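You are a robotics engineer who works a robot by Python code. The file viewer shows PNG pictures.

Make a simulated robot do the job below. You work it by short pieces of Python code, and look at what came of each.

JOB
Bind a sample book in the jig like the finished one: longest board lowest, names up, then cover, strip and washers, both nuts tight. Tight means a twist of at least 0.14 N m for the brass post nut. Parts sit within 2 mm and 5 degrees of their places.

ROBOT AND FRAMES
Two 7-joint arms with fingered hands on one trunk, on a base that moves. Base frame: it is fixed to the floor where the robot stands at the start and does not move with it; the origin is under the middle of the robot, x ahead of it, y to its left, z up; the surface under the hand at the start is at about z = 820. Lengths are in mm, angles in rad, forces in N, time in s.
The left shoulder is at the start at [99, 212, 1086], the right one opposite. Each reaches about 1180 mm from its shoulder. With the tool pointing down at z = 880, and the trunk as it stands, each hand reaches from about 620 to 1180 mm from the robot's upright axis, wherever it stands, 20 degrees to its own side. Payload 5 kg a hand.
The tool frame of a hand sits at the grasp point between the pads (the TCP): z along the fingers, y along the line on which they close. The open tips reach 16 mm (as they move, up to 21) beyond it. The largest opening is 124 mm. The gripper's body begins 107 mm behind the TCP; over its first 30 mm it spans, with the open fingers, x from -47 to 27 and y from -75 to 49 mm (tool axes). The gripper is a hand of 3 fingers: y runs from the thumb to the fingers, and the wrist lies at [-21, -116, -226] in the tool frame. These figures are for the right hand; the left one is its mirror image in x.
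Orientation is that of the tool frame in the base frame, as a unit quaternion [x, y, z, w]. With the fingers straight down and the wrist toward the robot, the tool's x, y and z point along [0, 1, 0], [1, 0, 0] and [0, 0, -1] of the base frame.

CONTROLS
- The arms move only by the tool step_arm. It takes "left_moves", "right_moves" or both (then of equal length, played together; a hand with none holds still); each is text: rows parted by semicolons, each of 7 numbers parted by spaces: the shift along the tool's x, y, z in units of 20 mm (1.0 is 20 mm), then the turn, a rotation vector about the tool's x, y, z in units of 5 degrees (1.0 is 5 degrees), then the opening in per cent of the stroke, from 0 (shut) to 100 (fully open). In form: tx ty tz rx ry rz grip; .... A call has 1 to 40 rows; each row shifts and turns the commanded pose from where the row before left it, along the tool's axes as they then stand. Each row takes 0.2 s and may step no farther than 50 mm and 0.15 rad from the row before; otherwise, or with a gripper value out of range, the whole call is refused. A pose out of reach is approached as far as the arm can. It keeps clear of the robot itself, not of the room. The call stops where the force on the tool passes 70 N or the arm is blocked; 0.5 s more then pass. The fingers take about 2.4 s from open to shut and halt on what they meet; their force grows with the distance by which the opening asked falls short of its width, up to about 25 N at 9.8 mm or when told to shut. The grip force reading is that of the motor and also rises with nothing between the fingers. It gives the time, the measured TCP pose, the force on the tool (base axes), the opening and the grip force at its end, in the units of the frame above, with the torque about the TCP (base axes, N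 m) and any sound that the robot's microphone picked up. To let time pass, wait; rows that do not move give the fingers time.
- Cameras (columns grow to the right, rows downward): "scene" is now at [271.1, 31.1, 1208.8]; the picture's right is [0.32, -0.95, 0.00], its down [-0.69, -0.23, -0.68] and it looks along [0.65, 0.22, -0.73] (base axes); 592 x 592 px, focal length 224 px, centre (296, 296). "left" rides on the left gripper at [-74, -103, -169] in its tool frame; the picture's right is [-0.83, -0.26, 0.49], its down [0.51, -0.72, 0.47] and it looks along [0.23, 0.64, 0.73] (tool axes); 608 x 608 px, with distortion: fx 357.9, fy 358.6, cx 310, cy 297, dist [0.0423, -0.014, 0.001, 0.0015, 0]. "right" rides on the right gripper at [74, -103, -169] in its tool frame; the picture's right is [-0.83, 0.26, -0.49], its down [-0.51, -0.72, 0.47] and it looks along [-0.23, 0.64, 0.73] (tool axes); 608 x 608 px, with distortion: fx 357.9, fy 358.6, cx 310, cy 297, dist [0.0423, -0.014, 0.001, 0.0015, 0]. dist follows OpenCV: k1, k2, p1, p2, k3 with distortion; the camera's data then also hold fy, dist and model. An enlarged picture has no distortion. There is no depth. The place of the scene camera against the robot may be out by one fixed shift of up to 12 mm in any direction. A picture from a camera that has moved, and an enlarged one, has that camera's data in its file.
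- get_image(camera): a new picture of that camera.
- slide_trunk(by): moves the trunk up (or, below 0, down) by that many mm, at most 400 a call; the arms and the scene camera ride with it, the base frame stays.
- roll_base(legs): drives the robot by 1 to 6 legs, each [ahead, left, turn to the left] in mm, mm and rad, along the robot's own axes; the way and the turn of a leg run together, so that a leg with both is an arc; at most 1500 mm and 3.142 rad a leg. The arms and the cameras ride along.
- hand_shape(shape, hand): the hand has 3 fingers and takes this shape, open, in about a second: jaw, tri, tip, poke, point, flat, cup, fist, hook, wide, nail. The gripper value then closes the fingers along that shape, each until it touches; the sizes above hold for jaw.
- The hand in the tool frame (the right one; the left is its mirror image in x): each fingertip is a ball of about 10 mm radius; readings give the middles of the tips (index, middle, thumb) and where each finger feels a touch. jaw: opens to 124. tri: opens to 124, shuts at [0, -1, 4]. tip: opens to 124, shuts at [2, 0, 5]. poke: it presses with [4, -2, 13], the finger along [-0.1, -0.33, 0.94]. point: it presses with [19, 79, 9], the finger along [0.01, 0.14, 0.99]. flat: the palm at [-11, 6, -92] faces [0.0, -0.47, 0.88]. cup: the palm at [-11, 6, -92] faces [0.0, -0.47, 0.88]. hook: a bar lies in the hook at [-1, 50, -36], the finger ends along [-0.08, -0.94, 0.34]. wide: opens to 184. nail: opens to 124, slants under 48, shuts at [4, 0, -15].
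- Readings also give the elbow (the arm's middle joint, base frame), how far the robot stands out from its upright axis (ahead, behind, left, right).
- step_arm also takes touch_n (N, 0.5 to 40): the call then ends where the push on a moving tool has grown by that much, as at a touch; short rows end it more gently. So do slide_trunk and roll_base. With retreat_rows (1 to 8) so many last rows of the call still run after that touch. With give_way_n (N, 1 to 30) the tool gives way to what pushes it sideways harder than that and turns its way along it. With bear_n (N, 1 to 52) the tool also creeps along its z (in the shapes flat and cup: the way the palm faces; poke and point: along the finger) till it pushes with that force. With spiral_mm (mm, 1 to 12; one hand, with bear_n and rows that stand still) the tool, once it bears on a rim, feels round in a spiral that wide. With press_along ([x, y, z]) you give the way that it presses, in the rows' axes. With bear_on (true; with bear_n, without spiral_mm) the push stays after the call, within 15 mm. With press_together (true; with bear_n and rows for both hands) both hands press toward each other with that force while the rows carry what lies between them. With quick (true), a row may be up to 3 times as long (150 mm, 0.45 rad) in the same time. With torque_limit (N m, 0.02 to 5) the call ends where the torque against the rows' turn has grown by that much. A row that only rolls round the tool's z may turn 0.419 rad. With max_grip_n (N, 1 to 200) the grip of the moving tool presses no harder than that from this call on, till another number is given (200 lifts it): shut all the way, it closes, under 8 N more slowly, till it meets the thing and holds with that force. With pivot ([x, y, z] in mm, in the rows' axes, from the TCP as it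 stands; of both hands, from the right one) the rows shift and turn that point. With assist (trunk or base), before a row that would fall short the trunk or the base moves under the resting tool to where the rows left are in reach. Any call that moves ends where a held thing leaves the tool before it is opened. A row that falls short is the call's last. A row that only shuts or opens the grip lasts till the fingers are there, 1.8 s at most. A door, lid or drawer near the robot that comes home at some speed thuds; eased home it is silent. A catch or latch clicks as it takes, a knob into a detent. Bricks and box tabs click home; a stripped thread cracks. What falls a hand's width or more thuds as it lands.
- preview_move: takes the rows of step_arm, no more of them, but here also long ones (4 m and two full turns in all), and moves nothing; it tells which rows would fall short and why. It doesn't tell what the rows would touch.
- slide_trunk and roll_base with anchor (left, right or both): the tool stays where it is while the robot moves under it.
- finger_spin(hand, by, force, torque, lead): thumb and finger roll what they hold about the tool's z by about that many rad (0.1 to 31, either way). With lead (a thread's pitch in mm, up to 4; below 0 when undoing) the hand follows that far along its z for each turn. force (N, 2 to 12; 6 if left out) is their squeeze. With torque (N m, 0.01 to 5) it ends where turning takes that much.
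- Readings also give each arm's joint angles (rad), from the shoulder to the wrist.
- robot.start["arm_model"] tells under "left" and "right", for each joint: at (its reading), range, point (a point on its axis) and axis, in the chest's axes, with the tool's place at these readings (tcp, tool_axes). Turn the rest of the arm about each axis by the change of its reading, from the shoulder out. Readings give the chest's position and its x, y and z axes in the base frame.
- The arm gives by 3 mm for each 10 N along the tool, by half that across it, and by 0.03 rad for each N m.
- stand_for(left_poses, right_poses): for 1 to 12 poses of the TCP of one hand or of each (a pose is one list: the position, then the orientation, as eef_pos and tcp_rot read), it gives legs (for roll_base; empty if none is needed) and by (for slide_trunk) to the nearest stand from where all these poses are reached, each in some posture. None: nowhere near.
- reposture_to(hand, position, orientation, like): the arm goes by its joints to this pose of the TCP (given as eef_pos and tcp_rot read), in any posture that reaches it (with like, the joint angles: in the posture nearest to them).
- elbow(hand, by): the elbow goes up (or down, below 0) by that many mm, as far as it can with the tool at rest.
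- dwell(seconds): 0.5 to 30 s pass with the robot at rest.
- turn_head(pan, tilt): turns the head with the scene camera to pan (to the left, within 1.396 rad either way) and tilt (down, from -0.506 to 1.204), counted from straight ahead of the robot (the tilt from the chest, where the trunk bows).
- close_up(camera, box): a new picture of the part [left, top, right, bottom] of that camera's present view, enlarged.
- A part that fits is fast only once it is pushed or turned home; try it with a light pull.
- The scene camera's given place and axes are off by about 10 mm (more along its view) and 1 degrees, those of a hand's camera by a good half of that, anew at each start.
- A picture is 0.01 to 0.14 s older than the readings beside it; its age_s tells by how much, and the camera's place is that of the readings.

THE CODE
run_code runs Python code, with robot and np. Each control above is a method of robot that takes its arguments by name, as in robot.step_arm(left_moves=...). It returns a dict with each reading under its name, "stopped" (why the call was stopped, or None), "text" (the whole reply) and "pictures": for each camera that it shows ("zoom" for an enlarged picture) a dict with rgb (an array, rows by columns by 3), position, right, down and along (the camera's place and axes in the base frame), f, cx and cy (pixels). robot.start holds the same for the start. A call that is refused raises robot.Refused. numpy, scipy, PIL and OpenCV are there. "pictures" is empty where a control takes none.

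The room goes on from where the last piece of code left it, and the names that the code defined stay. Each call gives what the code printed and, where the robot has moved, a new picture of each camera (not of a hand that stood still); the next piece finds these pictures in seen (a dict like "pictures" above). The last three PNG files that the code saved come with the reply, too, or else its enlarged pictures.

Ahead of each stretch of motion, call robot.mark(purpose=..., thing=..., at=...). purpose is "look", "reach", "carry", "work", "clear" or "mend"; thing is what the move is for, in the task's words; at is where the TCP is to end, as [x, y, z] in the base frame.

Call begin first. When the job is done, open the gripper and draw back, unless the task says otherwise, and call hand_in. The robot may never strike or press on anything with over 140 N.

Request:
begin()

```text
The code runs in /workdir/runs/start0.
time: 0.0
left_eef_pos: [409.1, 602.1, 1075.2]
left_tcp_rot: [0.708, 0.707, 0.0, 0.0]
left_force: [0.3, -0.5, 0.0]
left_ft_torque: [0.0, 0.02, 0.0]
left_opening: 123.7
left_grasp_force: 0.1
left_shape: jaw
left_fingertips: [[-8.8, 71.4, 3.7], [16.0, 70.8, 5.2], [-0.5, -71.9, 1.9]]
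left_joint angles: [0.265, 1.157, 1.321, 2.147, 1.532, -1.911, 0.185]
left_elbow: [50.2, 665.6, 934.1]
right_eef_pos: [648.6, 108.0, 1068.3]
right_tcp_rot: [0.707, 0.707, 0.0, -0.001]
right_force: [0.0, -0.2, -0.4]
right_ft_torque: [-0.02, 0.03, -0.03]
right_opening: 123.6
right_grasp_force: 0.1
right_shape: jaw
right_fingertips: [[8.8, 70.4, 4.2], [-16.2, 71.9, 4.6], [-0.1, -72.4, 2.0]]
right_joint angles: [2.208, 0.278, -1.105, 1.979, 1.061, -2.011, 1.438]
right_elbow: [567.9, -313.1, 1105.7]
trunk travel left (down, up): [-275.0, 288.0]
robot x, y, heading: [-0.8, -2.4, 0.003]
stands out: [744.0, 297.0, 744.0, 393.0]
chest position: [83.3, -0.6, 1098.9]
chest axes: [[0.8074, 0.0, -0.59], [0.0, 1.0, 0.0], [0.59, 0.0, 0.8074]]
head pan, tilt: [0.323, 0.819]
at 0 s; pictures: scene, right, left
```

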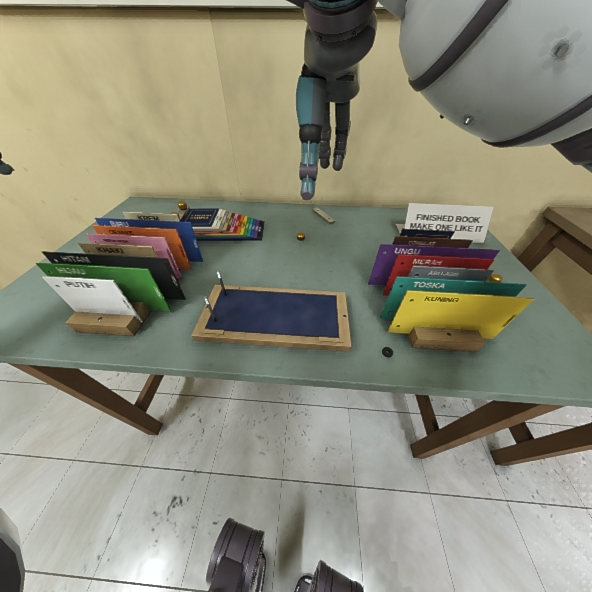

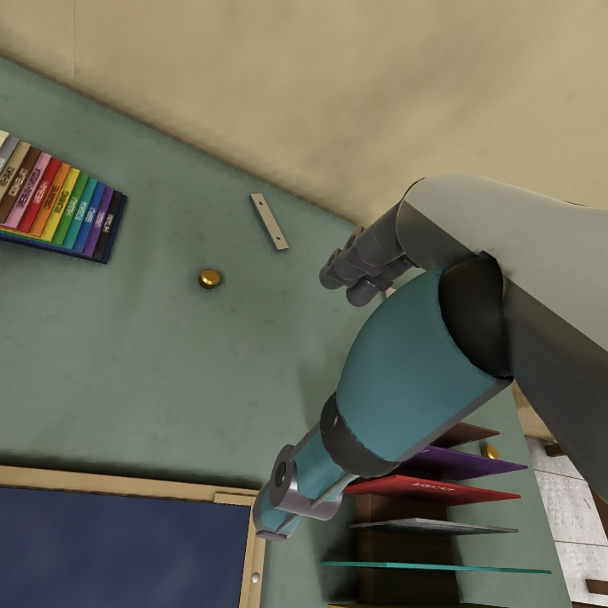

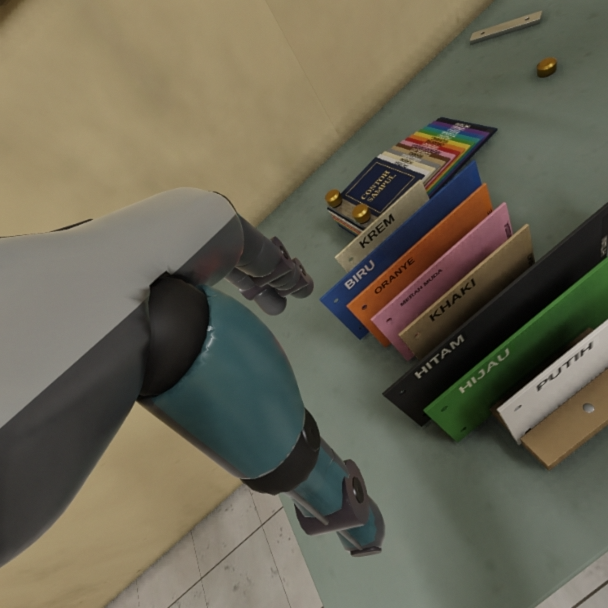

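```python
import numpy as np, cv2, json
from PIL import Image
print({k:(v if k not in('pictures','text','arm_model') else '...') for k,v in robot.start.items()})
print(robot.start['arm_model'])
for c,p in robot.start['pictures'].items():
    print(c,{k:v for k,v in p.items() if k!='rgb'})
r=robot.close_up(camera='scene',box=[170,240,370,380]); Image.fromarray(r['pictures']['zoom']['rgb']).save('a.png')
print(r['pictures']['zoom']['rgb'].shape,{k:v for k,v in r['pictures']['zoom'].items() if k!='rgb'})
r=robot.close_up(camera='scene',box=[20,180,220,360]); Image.fromarray(r['pictures']['zoom']['rgb']).save('b.png')
r=robot.close_up(camera='scene',box=[350,180,550,380]); Image.fromarray(r['pictures']['zoom']['rgb']).save('c.png')
```

```text
{'stopped': None, 'text': '...', 'time': 0.0, 'left_eef_pos': [409.1, 602.1, 1075.2], 'left_tcp_rot': [0.708, 0.707, 0.0, 0.0], 'left_force': [0.3, -0.5, 0.0], 'left_ft_torque': [0.0, 0.02, 0.0], 'left_opening': 123.7, 'left_grasp_force': 0.1, 'left_shape': 'jaw', 'left_fingertips': [[-8.8, 71.4, 3.7], [16.0, 70.8, 5.2], [-0.5, -71.9, 1.9]], 'left_joint angles': [0.265, 1.157, 1.321, 2.147, 1.532, -1.911, 0.185], 'left_elbow': [50.2, 665.6, 934.1], 'right_eef_pos': [648.6, 108.0, 1068.3], 'right_tcp_rot': [0.707, 0.707, 0.0, -0.001], 'right_force': [0.0, -0.2, -0.4], 'right_ft_torque': [-0.02, 0.03, -0.03], 'right_opening': 123.6, 'right_grasp_force': 0.1, 'right_shape': 'jaw', 'right_fingertips': [[8.8, 70.4, 4.2], [-16.2, 71.9, 4.6], [-0.1, -72.4, 2.0]], 'right_joint angles': [2.208, 0.278, -1.105, 1.979, 1.061, -2.011, 1.438], 'right_elbow': [567.9, -313.1, 1105.7], 'trunk travel left (down, up)': [-275.0, 288.0], 'robot x, y, heading': [-0.8, -2.4, 0.003], 'stands out': [744.0, 297.0, 744.0, 393.0], 'chest position': [83.3, -0.6,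 1098.9], 'chest axes': [[0.8074, 0.0, -0.59], [0.0, 1.0, 0.0], [0.59, 0.0, 0.8074]], 'head pan, tilt': [0.323, 0.819], 'pictures': '...', 'arm_model': '...'}
{'left': {'at': [0.26512, 1.15715, 1.32034, 2.14745, 1.53188, -1.91183, 0.18413], 'range': [[-1.15192, 2.96706], [-0.40143, 2.56563], [-2.56563, 2.56563], [0.03491, 2.51327], [-2.86234, 2.86234], [-2.00713, 2.00713], [-3.00197, 3.00197]], 'point': [[20.0, 127.9, 0.0], [20.0, 211.7, 0.0], [35.1, 343.1, -55.7], [70.6, 663.8, -152.5], [66.6, 674.5, -7.2], [51.1, 622.7, 288.2], [103.7, 622.7, 272.2]], 'axis': [[0.0, -1.0, 0.0], [0.9651, 0.0, 0.262], [-0.1053, -0.9156, 0.388], [0.9944, -0.0996, 0.0348], [0.0518, 0.1726, -0.9836], [-0.0531, -0.9831, -0.1753], [-0.9571, 0.0001, 0.2897]], 'slides': [False, False, False, False, False, False, False], 'tcp': [277.6, 601.3, 174.4], 'tool_axes': [[0.0001, 1.0, 0.0], [0.8073, -0.0001, 0.5901], [0.5901, 0.0, -0.8073]]}, 'right': {'at': [2.20854, 0.27803, -1.10444, 1.97903, 1.06186, -2.00992, 1.43815], 'range': [[-1.15192, 2.96706], [-0.40143, 2.56563], [-2.56563, 2.56563], [0.03491, 2.51327], [-2.86234, 2.86234], [-2.00713, 2.00713], [-3.00197, 3.00197]], 'point': [[20.0, -128.0, 0.0], [20.0, -211.7, 0.0], [130.9, -251.1, 82.2], [387.1, -312.2, 292.1], [359.0, -182.2, 351.9], [247.4, 87.3, 423.4], [300.1, 87.2, 407.5]], 'axis': [[0.0, -1.0, 0.0], [0.5954, 0.0, -0.8035], [0.7726, -0.2744, 0.5725], [-0.6309, -0.4324, 0.6442], [-0.3716, 0.8973, 0.2383], [0.2873, -0.1329, 0.9486], [0.957, -0.0005, -0.29]], 'slides': [False, False, False, False, False, False, False], 'tcp': [473.9, 108.5, 309.6], 'tool_axes': [[0.0007, 1.0, 0.0004], [0.8075, -0.0008, 0.5898], [0.5898, 0.0, -0.8075]]}}
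scene {'position': array([ 271.1,   31.1, 1208.8]), 'right': array([ 0.3167, -0.9485,  0.    ]), 'down': array([-0.6928, -0.2313, -0.683 ]), 'along': array([ 0.6479,  0.2163, -0.7304]), 'f': 224.2, 'cx': 296.0, 'cy': 296.0, 'age_s': 0.074}
right {'position': array([ 544.1,  183.1, 1236.8]), 'right': array([ 0.2609, -0.8307,  0.4918]), 'down': array([-0.7232, -0.5056, -0.4705]), 'along': array([ 0.6395, -0.2328, -0.7327]), 'f': 357.9, 'cx': 310.0, 'cy': 297.0, 'fy': 358.6, 'dist': array([ 0.0423, -0.014 ,  0.001 ,  0.0015,  0.    ]), 'model': 'radial', 'age_s': 0.1}
left {'position': array([ 307.1,  527.9, 1243.2]), 'right': array([-0.2623, -0.8301, -0.492 ]), 'down': array([-0.7205,  0.5077, -0.4724]), 'along': array([ 0.6419,  0.2305, -0.7313]), 'f': 357.9, 'cx': 310.0, 'cy': 297.0, 'fy': 358.6, 'dist': array([ 0.0423, -0.014 ,  0.001 ,  0.0015,  0.    ]), 'model': 'radial', 'age_s': 0.079}
(592, 592, 3) {'position': array([ 271.1,   31.1, 1208.8]), 'right': array([ 0.3167, -0.9485,  0.    ]), 'down': array([-0.6928, -0.2313, -0.683 ]), 'along': array([ 0.6479,  0.2163, -0.7304]), 'f': 663.6, 'cx': 373.0, 'cy': 254.6, 'age_s': 0.074}
at 0 s; pictures: a.png, b.png, c.png
```

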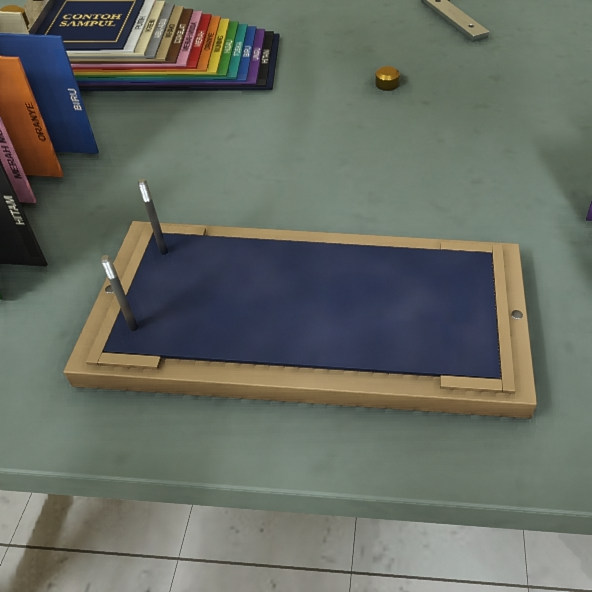

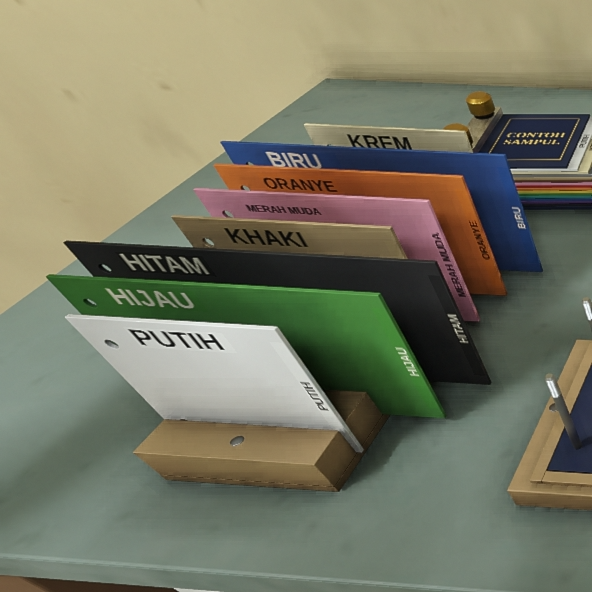

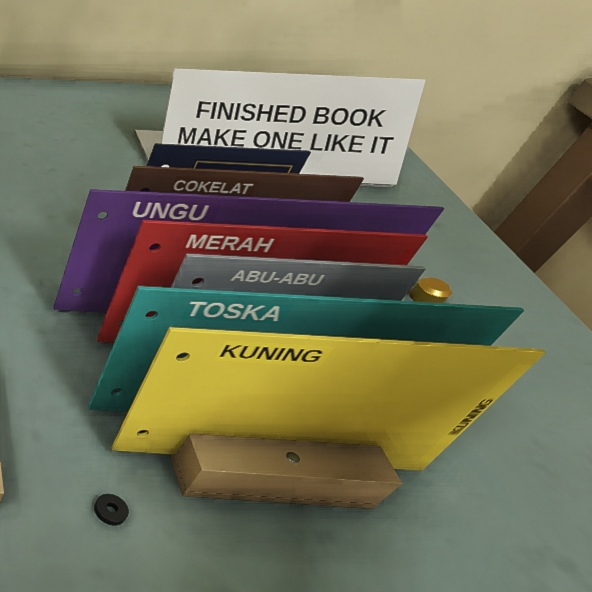

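```python
def cu(cam,box,name):
    r=robot.close_up(camera=cam,box=box); p=r['pictures']['zoom']; Image.fromarray(p['rgb']).save(name); return p
z1=cu('scene',[170,180,270,260],'a.png')
z2=cu('left',[310,100,510,260],'b.png')
z3=cu('right',[0,110,140,280],'c.png')
```

```text
at 0 s; pictures: a.png, b.png, c.png
```

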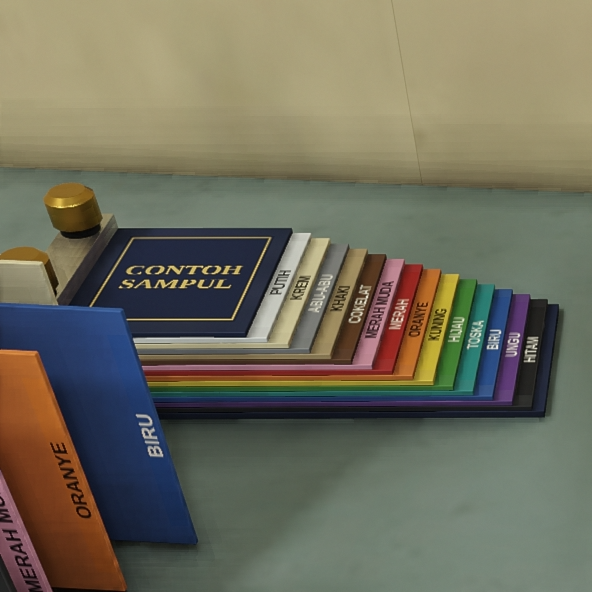

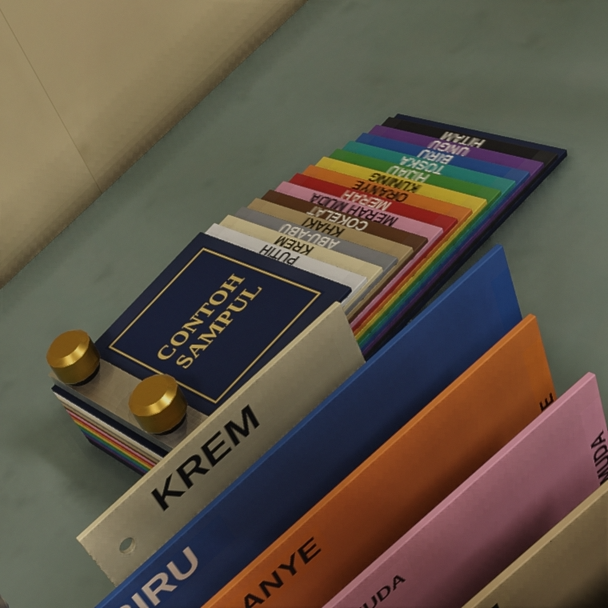

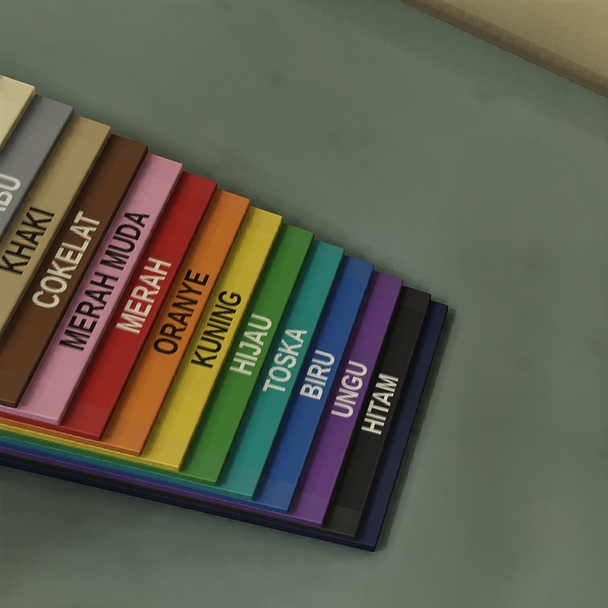

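```python
from scipy.spatial.transform import Rotation as Rot
def ray(p,u,v):
    if 'dist' in p and p.get('dist') is not None:
        K=np.array([[p['f'],0,p['cx']],[0,p.get('fy',p['f']),p['cy']],[0,0,1]])
        x,y=cv2.undistortPoints(np.array([[[u,v]]],float),K,np.array(p['dist']))[0,0]
    else:
        x=(u-p['cx'])/p['f']; y=(v-p['cy'])/p.get('fy',p['f'])
    d=np.array(p['along'])+x*np.array(p['right'])+y*np.array(p['down'])
    return np.array(p['position'],float),d/np.linalg.norm(d)
def onz(p,u,v,z):
    o,d=ray(p,u,v); return o+d*(z-o[2])/d[2]
def proj(p,X):
    X=np.atleast_2d(X)-np.array(p['position'])
    c=np.stack([X@p['right'],X@p['down'],X@p['along']],1)
    K=np.array([[p['f'],0,p['cx']],[0,p.get('fy',p['f']),p['cy']],[0,0,1]])
    D=np.array(p['dist']) if 'dist' in p else np.zeros(5)
    return cv2.projectPoints(c,np.zeros(3),np.zeros(3),K,D)[0][:,0]
def tri(*obs):
    A=np.zeros((3,3));b=np.zeros(3);rs=[]
    for p,u,v in obs:
        o,d=ray(p,u,v);M=np.eye(3)-np.outer(d,d);A+=M;b+=M@o;rs.append((o,M))
    X=np.linalg.solve(A,b)
    return X,[round(float(np.linalg.norm(M@(X-o))),1) for o,M in rs]
np.set_printoptions(precision=2,suppress=True,linewidth=160)
S0=robot.start['pictures']
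print('nut',tri((S0['scene'],300.5,236),(S0['right'],209.5,277),(S0['left'],547,66)))
z4=cu('right',[320,380,608,608],'a.png')
z5=cu('left',[310,160,608,480],'b.png')
z6=cu('scene',[270,170,430,280],'c.png')
```

```text
nut (array([811.52, 196.19, 850.44]), [5.5, 8.3, 13.0])
at 0 s; pictures: a.png, b.png, c.png
```

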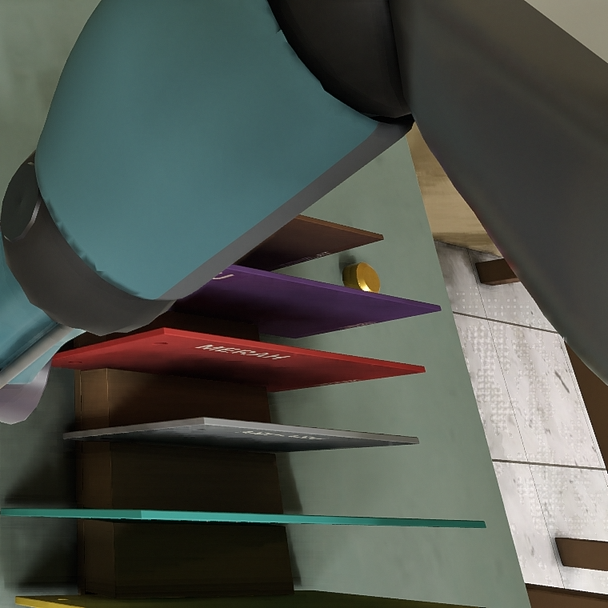

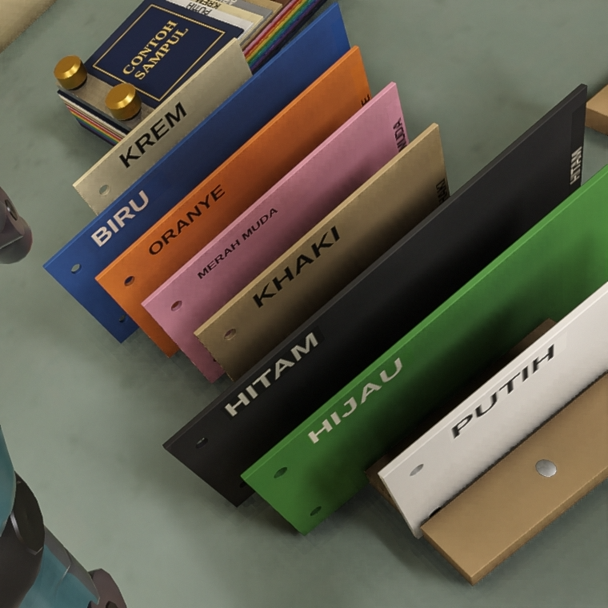

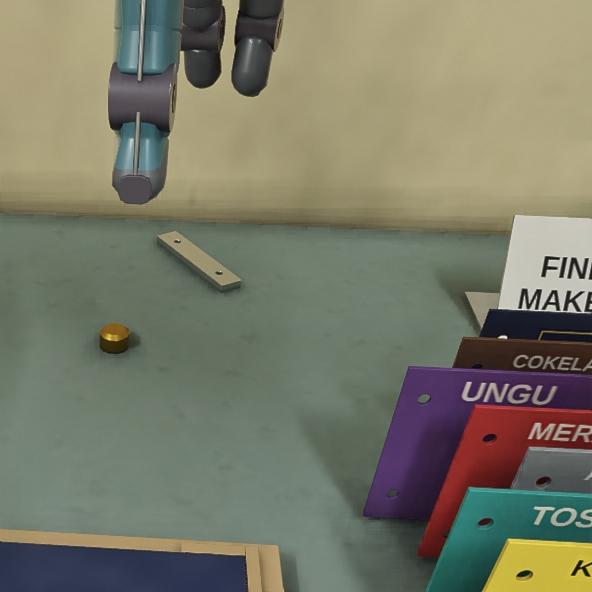

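```python
j1=cu('scene',[180,255,280,355],'a.png')
j2=cu('scene',[300,270,400,370],'b.png')
j3=cu('right',[130,440,298,608],'c.png')
for p in (j1,j2,j3): print({k:v for k,v in p.items() if k!='rgb'})
```

```text
{'position': array([ 271.1,   31.1, 1208.8]), 'right': array([ 0.32, -0.95,  0.  ]), 'down': array([-0.69, -0.23, -0.68]), 'along': array([ 0.65,  0.22, -0.73]), 'f': 1327.2, 'cx': 686.7, 'cy': 242.7, 'age_s': 0.074}
{'position': array([ 271.1,   31.1, 1208.8]), 'right': array([ 0.32, -0.95,  0.  ]), 'down': array([-0.69, -0.23, -0.68]), 'along': array([ 0.65,  0.22, -0.73]), 'f': 1327.2, 'cx': -23.7, 'cy': 153.9, 'age_s': 0.074}
{'position': array([ 544.1,  183.1, 1236.8]), 'right': array([ 0.26, -0.83,  0.49]), 'down': array([-0.72, -0.51, -0.47]), 'along': array([ 0.64, -0.23, -0.73]), 'f': 1313.3, 'cx': 652.0, 'cy': -509.3, 'age_s': 0.1}
at 0 s; pictures: a.png, b.png, c.png
```

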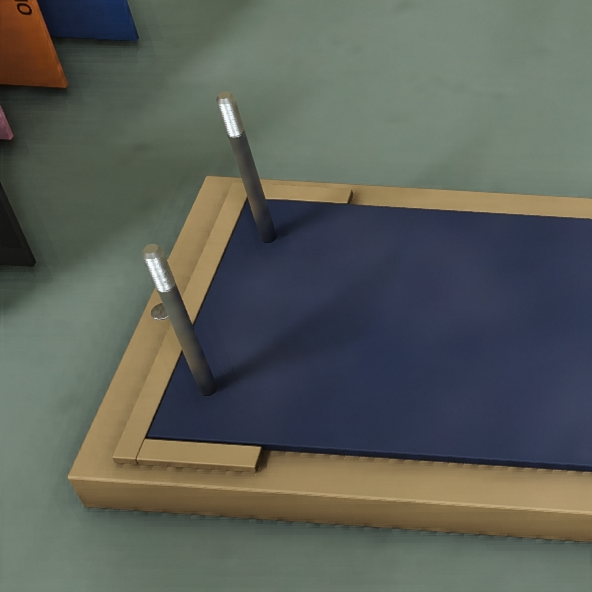

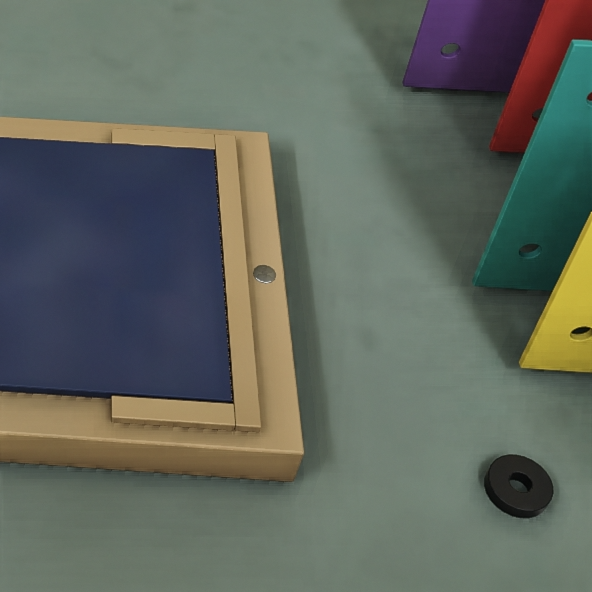

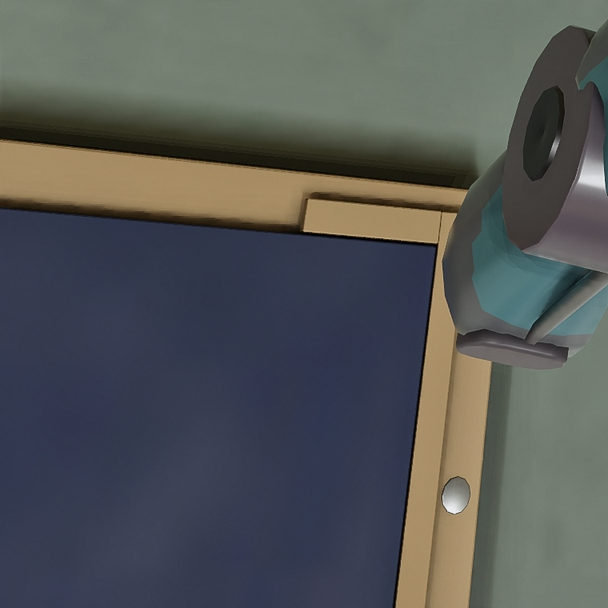

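```python
zL=cu('scene',[20,180,220,360],'b.png'); zR=cu('scene',[350,180,550,380],'c.png')
print('screw',tri((j2,264,273),(j3,456,495)))
print('corner',tri((j2,216,150),(j3,437,244)))
print('fence',tri((j2,112,128),(j3,307,198)))
for z in (838,843):
  print(z,'post base far',onz(j1,268,238,z),'near',onz(j1,208,390,z))
  print(' cover corners',onz(j1,248,198,z),onz(j1,146,438,z),onz(j2,216,150,z),onz(j2,232,400,z))
print('jig base bottom',onz(j1,88,508,820),onz(j2,294,481,820))
print('washer',onz(j2,520,482,824))
# boards
for n,(a,b) in dict(PUTIH=((66,316),(378,474)),HIJAU=((47,276),(241,477)),HITAM=((64,242),(163,446)),KHAKI=((172,218),(194,333)),MM=((193,190),(142,305)),ORANYE=((215,166),(95,277)),BIRU=((220,142),(43,266)),KREM=((305,124),(73,182))).items():
    print(n,tri((zL,*a),(z5,*b)))
for n,(a,b) in dict(HITAM=((436,262),(585,85)),KHAKI=((393,227),(436,124)),MM=((429,200),(394,82)),ORANYE=((463,175),(358,46)),BIRU=((504,155),(337,5)),KREM=((469,130),(236,39))).items():
    print(n,'right',tri((zL,*a),(z5,*b)))
for n,(a,b) in dict(TOSKA=((523,308),(485,524)),ABU=((425,267),(418,440)),MERAH=((427,235),(425,369)),UNGU=((444,207),(441,308)),COK=((363,178),(383,236))).items():
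    print(n,'right',tri((zR,*a),(z4,*b)))
for n,(a,b) in dict(TOSKA=((138,287),(143,512)),ABU=((186,255),(205,420)),MERAH=((143,222),(165,329))).items():
    print(n,'left',tri((zR,*a),(z4,*b)))
```

```text
screw (array([558.68,  25.43, 862.24]), [1.5, 1.5])
corner (array([605.91,  51.59, 865.01]), [1.3, 1.3])
fence (array([603.68,  89.11, 866.17]), [1.5, 1.5])
838 post base far [551.47 294.1  838.  ] near [481.19 276.12 838.  ]
 cover corners [568.07 312.9  838.  ] [457.16 284.88 838.  ] [631.08  54.35 838.  ] [522.23  27.06 838.  ]
843 post base far [547.69 290.56 843.  ] near [478.36 272.82 843.  ]
 cover corners [564.07 309.1  843.  ] [454.65 281.46 843.  ] [626.22  54.04 843.  ] [518.84  27.12 843.  ]
jig base bottom [435.49 299.26 820.  ] [510.32   1.79 820.  ]
washer [530.57 -67.08 824.  ]
PUTIH (array([389.81, 516.69, 957.8 ]), [10.8, 10.8])
HIJAU (array([410.38, 562.43, 958.25]), [11.0, 11.0])
HITAM (array([436.89, 586.94, 958.15]), [11.2, 11.2])
KHAKI (array([480.25, 552.28, 954.78]), [11.0, 11.0])
MM (array([508.87, 568.65, 954.87]), [11.5, 11.5])
ORANYE (array([539.65, 585.31, 953.58]), [11.0, 11.0])
BIRU (array([565.57, 610.4 , 954.31]), [11.5, 11.5])
KREM (array([610.46, 574.11, 953.27]), [10.9, 10.9])
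HITAM right (array([497.12, 356.6 , 952.48]), [11.9, 11.9])
KHAKI right (array([518.44, 408.36, 952.06]), [12.3, 12.3])
MM right (array([551.91, 407.16, 952.33]), [11.9, 11.9])
ORANYE right (array([585.49, 405.62, 952.29]), [12.2, 12.2])
BIRU right (array([620.48, 396.62, 951.28]), [11.7, 11.7])
KREM right (array([645.04, 447.81, 949.84]), [12.6, 12.6])
TOSKA right (array([ 645.81, -246.14,  952.02]), [0.5, 0.5])
ABU right (array([ 667.93, -202.8 ,  952.33]), [0.5, 0.5])
MERAH right (array([ 703.45, -212.04,  952.66]), [0.9, 0.9])
UNGU right (array([ 741.82, -230.84,  952.3 ]), [1.1, 1.1])
COK right (array([ 764.8 , -187.87,  951.72]), [1.4, 1.4])
TOSKA left (array([592.76, -41.26, 954.72]), [0.8, 0.8])
ABU left (array([632.49, -68.05, 954.29]), [0.8, 0.8])
MERAH left (array([659.55, -43.11, 953.78]), [1.0, 1.0])
at 0 s; pictures: b.png, c.png
```

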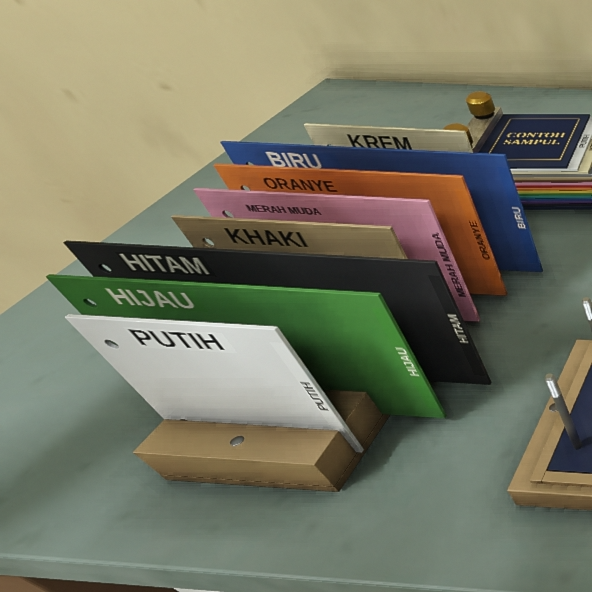

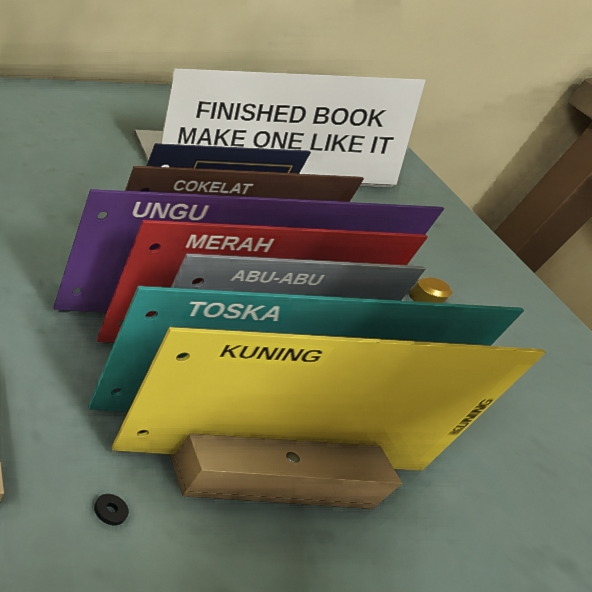

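```python
import time
from scipy.optimize import least_squares
AM=robot.start['arm_model']
def fk(hand,q,cp,ca,all_=False):
    m=AM[hand]; R=np.eye(3); t=np.zeros(3); pts=[]
    for i in range(7):
        a=np.array(m['axis'][i]);a=a/np.linalg.norm(a); p=np.array(m['point'][i])
        pts.append(R@p+t)
        Ri=Rot.from_rotvec(a*(q[i]-m['at'][i])).as_matrix()
        t=R@(p-Ri@p)+t; R=R@Ri
    C=np.array(ca).T
    P=C@(R@np.array(m['tcp'])+t)+cp; Rt=C@R@np.array(m['tool_axes']).T
    if all_: return P,Rt,[C@x+cp for x in pts]
    return P,Rt
cp0=np.array(robot.start['chest position']); ca0=robot.start['chest axes']
for h in('left','right'):
    P,R,pts=fk(h,robot.start[h+'_joint angles'],cp0,ca0,True); print(P,R,np.array(pts))
TH=np.radians(14.5)
U=np.array([np.cos(TH),np.sin(TH),0]);V=np.array([-np.sin(TH),np.cos(TH),0]);Z=np.array([0,0,1.])
def W(u,v,z): return u*U+v*V+z*Z
def T(p): p=np.array(p); return np.stack([p@U,p@V,p@Z],-1)
def Rpick(phi):
    R=np.stack([V,U,-Z],1); return R@Rot.from_rotvec([0,phi,0]).as_matrix()
def Rplace(phi):
    return Rot.from_rotvec(V*np.pi/2).as_matrix()@Rpick(phi)
print(Rpick(0.5),Rplace(0.5))
def ik(hand,P,R,q0,cp=cp0,ca=ca0,w=0.5):
    rg=np.array(AM[hand]['range'])
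    def f(q):
        p,r=fk(hand,q,cp,ca); return np.r_[p-P,200*Rot.from_matrix(r@R.T).as_rotvec(),w*(q-q0)]
    s=least_squares(f,np.clip(q0,rg[:,0]+.03,rg[:,1]-.03),bounds=(rg[:,0]+.02,rg[:,1]-.02))
    return s.x,np.linalg.norm(s.fun[:6])
rng=np.random.default_rng(0)
for hand,phis in(('right',(0,20,45)),('left',(0,-20,-45))):
  for ph in phis:
    rg=np.array(AM[hand]['range']); out=[]
    for k in range(12):
        q,e=ik(hand,W(612,30,905),Rplace(np.radians(ph)),rng.uniform(rg[:,0],rg[:,1]))
        if e<1: out.append((q,fk(hand,q,cp0,ca0,True)[2][3]))
    print(hand,ph,len(out))
    for q,e in out[:5]: print('   ',q,e)
```

```text
[ 410.43  600.83 1076.17] [[-0.  1.  0.]
 [ 1.  0. -0.]
 [-0.  0. -1.]] [[  99.45  127.3  1087.1 ]
 [  99.45  211.1  1087.1 ]
 [  78.76  342.49 1033.2 ]
 [  50.27  663.18  934.07]
 [ 132.7   673.97 1053.78]
 [ 294.4   622.37 1301.52]
 [ 327.48  622.35 1257.61]]
[ 648.74  107.62 1068.77] [[ 0.  1. -0.]
 [ 1. -0. -0.]
 [-0. -0. -1.]] [[  99.45 -128.6  1087.1 ]
 [  99.45 -212.3  1087.1 ]
 [ 237.49 -251.7  1087.96]
 [ 568.2  -312.78 1106.08]
 [ 580.84 -182.74 1170.86]
 [ 533.01   86.82 1294.33]
 [ 566.17   86.64 1250.39]]
[[-0.22  0.97 -0.12]
 [ 0.85  0.25  0.46]
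 [ 0.48  0.   -0.88]] [[ 0.24  0.   -0.97]
 [ 0.97  0.    0.24]
 [ 0.   -1.   -0.  ]]
right 0 4
    [ 2.26 -0.06 -1.84  1.05 -0.68  1.99 -2.23] [ 574.72 -148.99 1104.12]
    [ 2.26 -0.06 -1.84  1.05 -0.68  1.99 -2.23] [ 574.72 -149.   1104.12]
    [ 2.26 -0.06 -1.84  1.05  2.46 -1.99  0.91] [ 574.7  -148.83 1104.13]
    [ 2.26 -0.06 -1.84  1.05 -0.68  1.99 -2.23] [ 574.72 -149.01 1104.11]
right 20 5
    [ 1.93  0.1  -1.28  1.23  2.15 -1.99  1.44] [ 564.12 -227.22  968.61]
    [ 1.93  0.1  -1.28  1.23  2.15 -1.99  1.44] [ 564.12 -227.22  968.61]
    [ 1.93  0.1  -1.28  1.23  2.15 -1.99  1.44] [ 564.12 -227.22  968.61]
    [ 1.93  0.1  -1.28  1.23 -0.99  1.99 -1.71] [ 564.11 -227.35  968.6 ]
    [ 1.93  0.1  -1.28  1.23 -0.99  1.99 -1.71] [ 564.11 -227.35  968.59]
right 45 6
    [ 1.56  0.11 -0.76  1.5  -1.34  1.99 -1.21] [ 499.01 -241.78  823.16]
    [ 1.56  0.11 -0.76  1.5  -1.34  1.99 -1.21] [ 499.01 -241.78  823.15]
    [ 1.56  0.11 -0.76  1.5   1.8  -1.99  1.93] [ 499.05 -241.67  823.21]
    [ 1.75  0.26 -1.06  1.5   2.03 -1.75  1.84] [ 530.9  -304.01  898.35]
    [ 1.56  0.11 -0.76  1.5   1.8  -1.99  1.93] [ 499.05 -241.67  823.21]
left 0 4
    [ 2.07  0.81 -1.51  1.57  2.31 -1.99  1.17] [ 451.17  534.28 1041.75]
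    [ 2.07  0.81 -1.51  1.57 -0.83  1.99 -1.97] [ 451.07  534.39 1041.74]
    [ 2.5   0.73 -2.17  1.57  2.55 -1.76  0.9 ] [ 466.09  506.73 1178.69]
    [ 2.07  0.81 -1.51  1.57 -0.83  1.99 -1.97] [ 451.08  534.38 1041.75]
left -20 7
    [ 2.49  0.9  -2.12  1.67 -0.54  1.58 -2.  ] [ 412.68  567.34 1159.15]
    [ 1.62  0.86 -0.88  1.67  2.19 -1.99  1.58] [391.23 555.1  923.58]
    [ 1.62  0.86 -0.88  1.67  2.19 -1.99  1.58] [391.23 555.1  923.58]
    [ 2.06  0.97 -1.51  1.67  2.38 -1.75  1.37] [ 398.44  584.1  1046.05]
    [ 1.62  0.86 -0.88  1.67 -0.96  1.99 -1.57] [391.13 555.18 923.58]
left -45 9
    [ 1.19  0.71 -0.23  1.85  1.97 -1.99  2.01] [323.45 518.22 794.34]
    [ 1.19  0.72 -0.23  1.85 -1.17  1.98 -1.14] [322.76 521.15 796.91]
    [ 1.39  1.   -0.65  1.85  2.16 -1.69  1.85] [310.8  602.25 906.71]
    [-0.31  2.18  0.57  1.85  2.84 -1.18  1.2 ] [ 350.96  592.65 1233.29]
    [-0.66  2.01  1.07  1.85  2.58 -1.29  1.44] [ 328.53  629.88 1135.61]
at 0 s; pictures: none, as the robot has not moved
```

```python
def pose_of(r,h): return np.array(r[h+'_eef_pos'],float),Rot.from_quat(r[h+'_tcp_rot']).as_matrix()
def rowstr(rows): return '; '.join(' '.join('%.4f'%x for x in r) for r in rows)
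def row_between(P0,R0,P1,R1,g):
    return np.r_[R0.T@(P1-P0)/20,Rot.from_matrix(R0.T@R1).as_rotvec()/np.radians(5),g]
def seg(P0,R0,P1,R1,ds=45,da=0.14,n=None):
    rv=Rot.from_matrix(R0.T@R1).as_rotvec()
    if n is None: n=max(1,int(np.ceil(max(np.linalg.norm(P1-P0)/ds,np.linalg.norm(rv)/da))))
    return [(P0+(P1-P0)*k/n,R0@Rot.from_rotvec(rv*k/n).as_matrix()) for k in range(1,n+1)]
def rows_of(P,R,poses,g):
    gs=np.broadcast_to(g,(len(poses),)); rows=[]
    for (p,r),gg in zip(poses,gs):
        rows.append(row_between(P,R,p,r,gg));P,R=p,r
    return rows
def prev(h,wps,r0=None):
    P,R=pose_of(r0 or robot.start,h)
    r=robot.preview_move(**{h+'_moves':rowstr(rows_of(P,R,wps,50))}); return r
for h,phis in(('right',(0,20)),('left',(0,-20))):
  for ph in phis:
    a=np.radians(ph)
    for (u,v) in ((570,340),(690,340),(660,-294),(530,-294)):
        if h=='left' and v<0: continue
        wps=[(W(u,v,1010),Rpick(a)),(W(u,v,940),Rpick(a)),(W(u,v,1060),Rpick(a)),(W(615,30,1000),Rplace(a)),(W(615,30,900),Rplace(a))]
        r=prev(h,wps); print(h,ph,u,v,r['text'][:600]); print()
```

```text
right 0 570 340 every row is in reach
right fingertips at the last pose, as now bent (base frame): [[582.0, 191.0, 829.0], [587.0, 166.0, 828.0], [586.0, 183.0, 972.0]]

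right 0 690 340 every row is in reach
right fingertips at the last pose, as now bent (base frame): [[582.0, 191.0, 829.0], [587.0, 166.0, 828.0], [586.0, 183.0, 972.0]]

right 0 660 -294 every row is in reach
right fingertips at the last pose, as now bent (base frame): [[582.0, 191.0, 829.0], [587.0, 166.0, 828.0], [586.0, 183.0, 972.0]]

right 0 530 -294 every row is in reach
right fingertips at the last pose, as now bent (base frame): [[582.0, 191.0, 829.0], [587.0, 167.0, 828.0], [586.0, 183.0, 972.0]]

right 20 570 340 every row is in reach
right fingertips at the last pose, as now bent (base frame): [[585.0, 193.0, 829.0], [581.0, 168.0, 828.0], [586.0, 184.0, 972.0]]

right 20 690 340 every row is in reach
right fingertips at the last pose, as now bent (base frame): [[585.0, 193.0, 829.0], [581.0, 168.0, 828.0], [586.0, 184.0, 972.0]]

right 20 660 -294 every row is in reach
right fingertips at the last pose, as now bent (base frame): [[585.0, 193.0, 829.0], [581.0, 168.0, 828.0], [586.0, 184.0, 972.0]]

right 20 530 -294 every row is in reach
right fingertips at the last pose, as now bent (base frame): [[585.0, 193.0, 829.0], [581.0, 168.0, 828.0], [586.0, 184.0, 972.0]]

left 0 570 340 every row is in reach
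left fingertips at the last pose, as now bent (base frame): [[588.0, 173.0, 829.0], [580.0, 197.0, 829.0], [587.0, 182.0, 972.0]]

left 0 690 340 every row is in reach
left fingertips at the last pose, as now bent (base frame): [[588.0, 173.0, 829.0], [580.0, 197.0, 829.0], [587.0, 182.0, 972.0]]

left -20 570 340 every row is in reach
left fingertips at the last pose, as now bent (base frame): [[591.0, 173.0, 829.0], [576.0, 193.0, 829.0], [588.0, 181.0, 972.0]]

left -20 690 340 every row is in reach
left fingertips at the last pose, as now bent (base frame): [[591.0, 173.0, 829.0], [576.0, 193.0, 829.0], [588.0, 181.0, 972.0]]
at 0 s; pictures: scene
```

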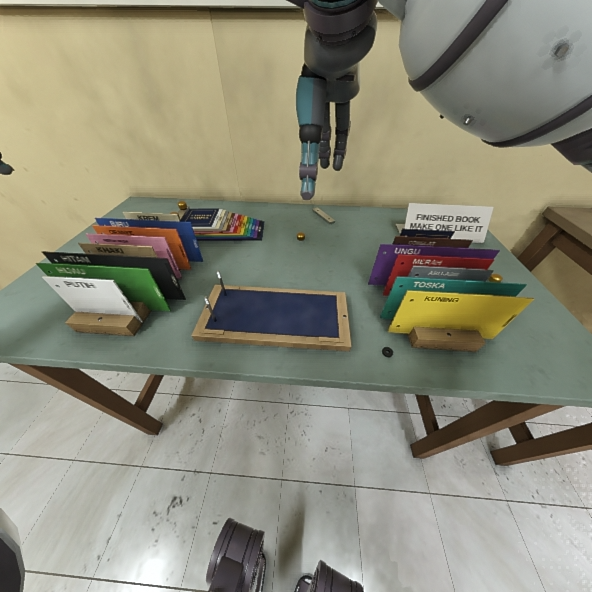

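```python
def montage(ps,name,cols=None,sz=None):
    ims=[p['rgb'] if isinstance(p,dict) else p for p in ps]
    H=max(i.shape[0] for i in ims);Wd=max(i.shape[1] for i in ims)
    cols=cols or len(ims); rows=(len(ims)+cols-1)//cols
    M=np.zeros((rows*H,cols*Wd,3),np.uint8)
    for k,i in enumerate(ims): M[(k//cols)*H:(k//cols)*H+i.shape[0],(k%cols)*Wd:(k%cols)*Wd+i.shape[1]]=i
    Image.fromarray(M).save(name)
k1=cu('scene',[265,140,365,240+10],'a.png')
k2=cu('right',[185,175,305,295],'b.png')
k3=cu('left',[460,0,570,110],'c.png')
```

```text
at 0 s; pictures: a.png, b.png, c.png
```

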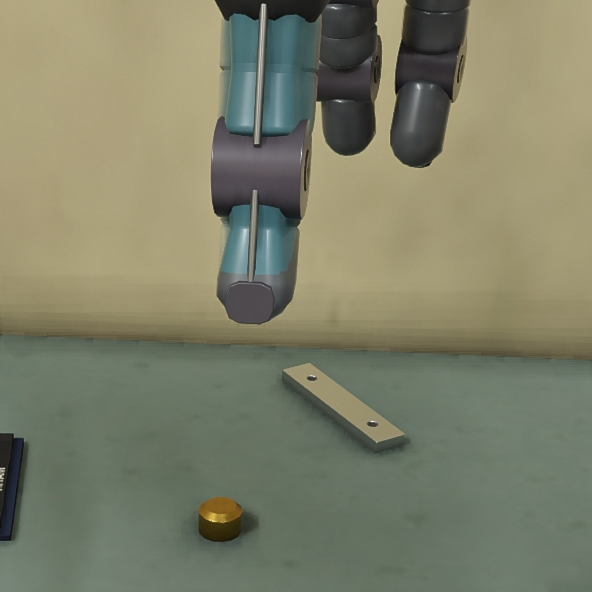

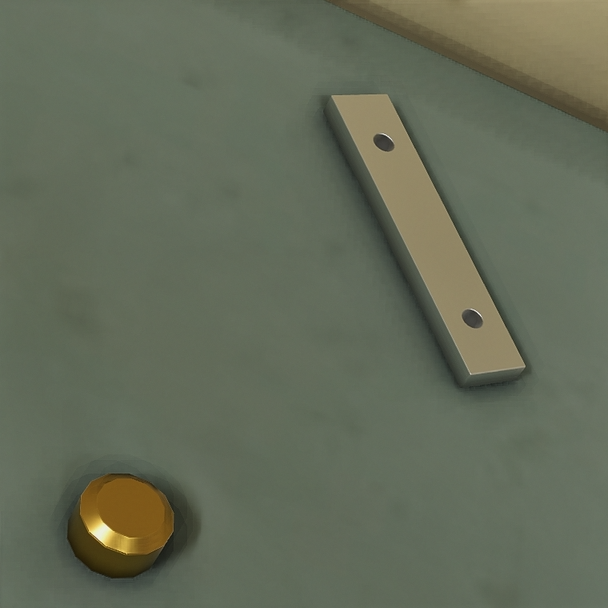

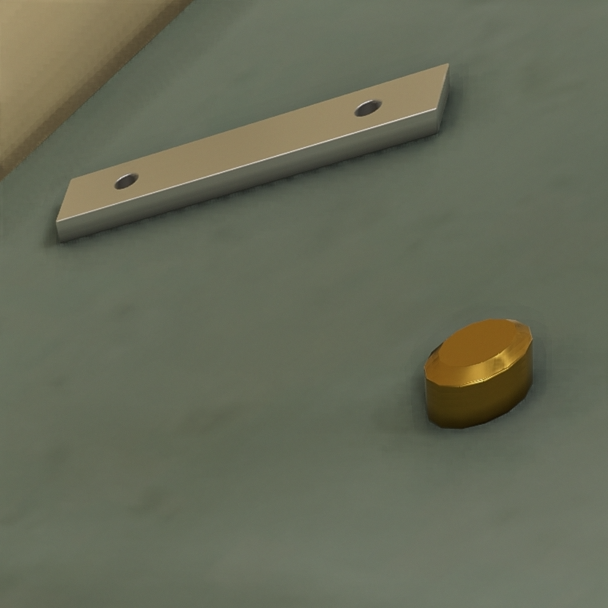

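```python
CAL={c:np.zeros(6) for c in('scene','left','right')}
def fix(p,cam,x=None):
    x=CAL[cam] if x is None else x
    R=np.stack([p['right'],p['down'],p['along']],1); u_,s_,vt=np.linalg.svd(R); R=u_@vt
    R2=R@Rot.from_rotvec(x[3:]).as_matrix()
    q=dict(p); q['position']=np.array(p['position'])+R@x[:3]; q['right'],q['down'],q['along']=R2.T
    return q
OBS=[]
def ob(cam,p,name,u,v,s=1.2): OBS.append((cam,{k:x for k,x in p.items() if k!='rgb'},name,float(u),float(v),s))
for n,a,b,c in (('sh1',(311.5,378),(383.5,142),(126,181)),('sh2',(372.5,423.5),(472,318),(368.5,108)),('sc1',(282.5,370.5),(332,96),(57,221)),('sc2',(309,363.5),(387,95),(71,179)),('sc3',(406,434),(525,366),(449,64)),('sc4',(378,443),(471,374),(438,109)),('nut1',(220,505.5),(129,507),(479,342))):
    ob('scene',k1,n,*a);ob('right',k2,n,*b);ob('left',k3,n,*c)
for n,a,b in (('screw',(264,273),(456,495)),('corner',(216,150),(437,244)),('fence',(112,128),(307,198))):
    ob('scene',j2,n,*a);ob('right',j3,n,*b)
for n,(a,b) in dict(PUTIH=((66,316),(378,474)),HIJAU=((47,276),(241,477)),HITAM=((64,242),(163,446)),KHAKI=((172,218),(194,333)),MM=((193,190),(142,305)),ORANYE=((215,166),(95,277)),BIRU=((220,142),(43,266)),KREM=((305,124),(73,182))).items():
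    ob('scene',zL,n+'_l',*a,1.5);ob('left',z5,n+'_l',*b,1.5)
for n,(a,b) in dict(HITAM=((436,262),(585,85)),KHAKI=((393,227),(436,124)),MM=((429,200),(394,82)),ORANYE=((463,175),(358,46)),BIRU=((504,155),(337,5)),KREM=((469,130),(236,39))).items():
    ob('scene',zL,n+'_r',*a,1.5);ob('left',z5,n+'_r',*b,1.5)
for n,(a,b) in dict(TOSKA=((523,308),(485,524)),ABU=((425,267),(418,440)),MERAH=((427,235),(425,369)),UNGU=((444,207),(441,308)),COK=((363,178),(383,236))).items():
    ob('scene',zR,n+'_r',*a,1.5);ob('right',z4,n+'_r',*b,1.5)
for n,(a,b) in dict(TOSKA=((138,287),(143,512)),ABU=((186,255),(205,420)),MERAH=((143,222),(165,329))).items():
    ob('scene',zR,n+'_l',*a,1.5);ob('right',z4,n+'_l',*b,1.5)
# finished book back cover corners
ob('scene',z1,'fb1',559,305);ob('left',z2,'fb1',398,114);ob('right',z3,'fb1',448,304)
ob('scene',z1,'fb2',546,412);ob('left',z2,'fb2',566,149);ob('right',z3,'fb2',374,547)
FIXED={}
P,R=pose_of(robot.start,'right'); ft=np.array(robot.start['right_fingertips'])
for n,i,uv in(('tipI0',0,(349,130)),('tipM0',1,(417,140))):
    FIXED[n]=(P+R@ft[i],1.5); ob('scene',k1,n,*uv,3)
print(proj(k1,P+ft@R.T))
GROUPS={'top':lambda n:n.endswith('_l') or n.endswith('_r'),'strip':lambda n:n[:2] in('sh','sc') and n!='screw'}
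def BA(verbose=True):
    names=sorted({o[2] for o in OBS}); X0=[]
    for n in names:
        if n in FIXED: X0.append(FIXED[n][0])
        else: X0.append(tri(*[(fix(o[1],o[0]),o[3],o[4]) for o in OBS if o[2]==n])[0])
    cams=['scene','left','right']; idx={n:i for i,n in enumerate(names)}
    ci=np.array([cams.index(o[0]) for o in OBS]); pi=np.array([idx[o[2]] for o in OBS])
    Rs=[];Ps=[];ds=[];ws=[]
    for o in OBS:
        q=fix(o[1],o[0],np.zeros(6)); Rc=np.stack([q['right'],q['down'],q['along']],1); Rs.append(Rc);Ps.append(q['position'])
        d=Rc.T@ray(q,o[3],o[4])[1]; ds.append(d[:2]/d[2]); ws.append(1/np.hypot(o[5]/q['f'],0.0005))
    Rs,Ps,ds,ws=map(np.array,(Rs,Ps,ds,ws))
    sig=np.array([[7,7,10,.012,.012,.012],[3.5,3.5,5,.007,.007,.007],[3.5,3.5,5,.007,.007,.007]])
    def f(x):
        c=x[:18].reshape(3,6); X=x[18:].reshape(-1,3)
        L=np.einsum('nji,nj->ni',Rs,X[pi]-Ps)-c[ci,:3]
        L=np.einsum('nji,nj->ni',Rot.from_rotvec(c[:,3:]).as_matrix()[ci],L)
        r=[((L[:,:2]/L[:,2:]-ds)*ws[:,None]).ravel(),(c/sig).ravel()]
        for n,(p,s) in FIXED.items():
            if n in idx: r.append((X[idx[n]]-p)/s)
        for g,fn in GROUPS.items():
            zz=np.array([X[idx[n]][2] for n in names if fn(n)]); r.append((zz-zz.mean())/0.5)
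        return np.concatenate(r)
    s=least_squares(f,np.r_[np.concatenate([CAL[c] for c in cams]),np.ravel(X0)],loss='soft_l1',x_scale='jac')
    for i,c in enumerate(cams): CAL[c]=s.x[6*i:6*i+6].copy()
    X=s.x[18:].reshape(-1,3); res=s.fun[:2*len(OBS)].reshape(-1,2)
    sd=np.sqrt(np.diag(np.linalg.inv(s.jac.T@s.jac)))[:18].reshape(3,6)
    if verbose:
        for i,c in enumerate(cams): print(c,CAL[c][:3],np.degrees(CAL[c][3:]),'sd',sd[i,:3],np.degrees(sd[i,3:]))
        print('rms',res.std(),[(o[0],o[2],r.round(1)) for o,r in zip(OBS,res) if np.abs(r).max()>2.5])
    return {n:X[i] for n,i in idx.items()}
PT=BA()
for n,p in PT.items(): print(n,p,T(p))
```

```text
[[369.97 166.51]
 [442.85 174.58]
 [283.83 339.71]]
scene [ 3.65 20.87 -6.38] [ 0.41  0.63 -0.45] sd [2.97 3.27 4.26] [0.2  0.25 0.23]
left [-3.62 -6.25  0.3 ] [-0.25 -0.52 -0.3 ] sd [5.12 4.93 3.57] [0.22 0.31 0.27]
right [-0.64  2.97  1.25] [-0.36  0.28 -0.  ] sd [1.97 3.41 3.12] [0.27 0.26 0.25]
rms 0.38171109939312864 []
ABU_l [633.55 -85.12 938.41] [ 592.06 -241.04  938.41]
ABU_r [ 669.59 -225.49  938.39] [ 591.8  -385.96  938.39]
BIRU_l [573.95 620.1  938.47] [710.93 456.65 938.47]
BIRU_r [630.15 398.72 938.41] [709.91 228.24 938.41]
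COK_r [ 770.73 -209.82  938.4 ] [ 693.65 -396.12  938.4 ]
HIJAU_l [412.93 568.78 938.37] [542.19 447.27 938.37]
HITAM_l [440.87 595.36 938.42] [575.89 466.01 938.42]
HITAM_r [502.42 355.13 938.52] [575.33 218.02 938.52]
KHAKI_l [485.43 558.2  938.35] [609.73 418.88 938.35]
KHAKI_r [524.13 409.   938.36] [609.84 264.74 938.36]
KREM_l [620.23 582.4  938.55] [746.3  408.55 938.55]
KREM_r [654.62 451.29 938.31] [746.76 273.01 938.31]
MERAH_l [661.94 -58.76 938.33] [ 626.14 -222.62  938.33]
MERAH_r [ 706.99 -235.65  938.5 ] [ 625.47 -405.16  938.5 ]
MM_l [515.12 575.85 938.43] [642.89 428.53 938.43]
MM_r [559.12 408.45 938.52] [643.58 255.45 938.52]
ORANYE_l [546.85 593.21 938.35] [677.96 437.39 938.35]
ORANYE_r [593.91 407.48 938.51] [677.01 245.8  938.51]
PUTIH_l [391.14 519.46 938.48] [508.74 404.98 938.48]
TOSKA_l [591.95 -57.   938.39] [ 558.83 -203.4   938.39]
TOSKA_r [ 646.12 -270.52  938.43] [ 557.8  -423.68  938.43]
UNGU_r [ 747.05 -255.36  938.5 ] [ 659.32 -434.27  938.5 ]
corner [606.48  39.63 843.47] [ 597.08 -113.48  843.47]
fb1 [881.42 335.28 826.5 ] [937.29 103.91 826.5 ]
fb2 [778.11 297.27 827.  ] [827.75  92.98 827.  ]
fence [604.49  78.96 844.  ] [605.01 -74.9  844.  ]
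nut1 [827.27 191.28 840.25] [848.81 -21.94 840.25]
sc1 [1016.83  206.63  830.88] [1036.17  -54.54  830.88]
sc2 [1032.82  192.3   830.91] [1048.07  -72.43  830.91]
sc3 [959.11 111.76 830.96] [ 956.54 -131.94  830.96]
sc4 [943.03 125.98 830.89] [ 944.54 -114.15  830.89]
screw [556.6   12.35 841.04] [ 541.96 -127.41  841.04]
sh1 [1011.75  185.18  831.02] [1025.89  -74.04  831.02]
sh2 [964.34 133.64 831.15] [ 967.09 -112.07  831.15]
tipI0 [ 719.08  116.63 1064.2 ] [ 725.38  -67.12 1064.2 ]
tipM0 [ 720.37   92.27 1063.37] [ 720.52  -91.03 1063.37]
at 0 s; pictures: none, as the robot has not moved
```

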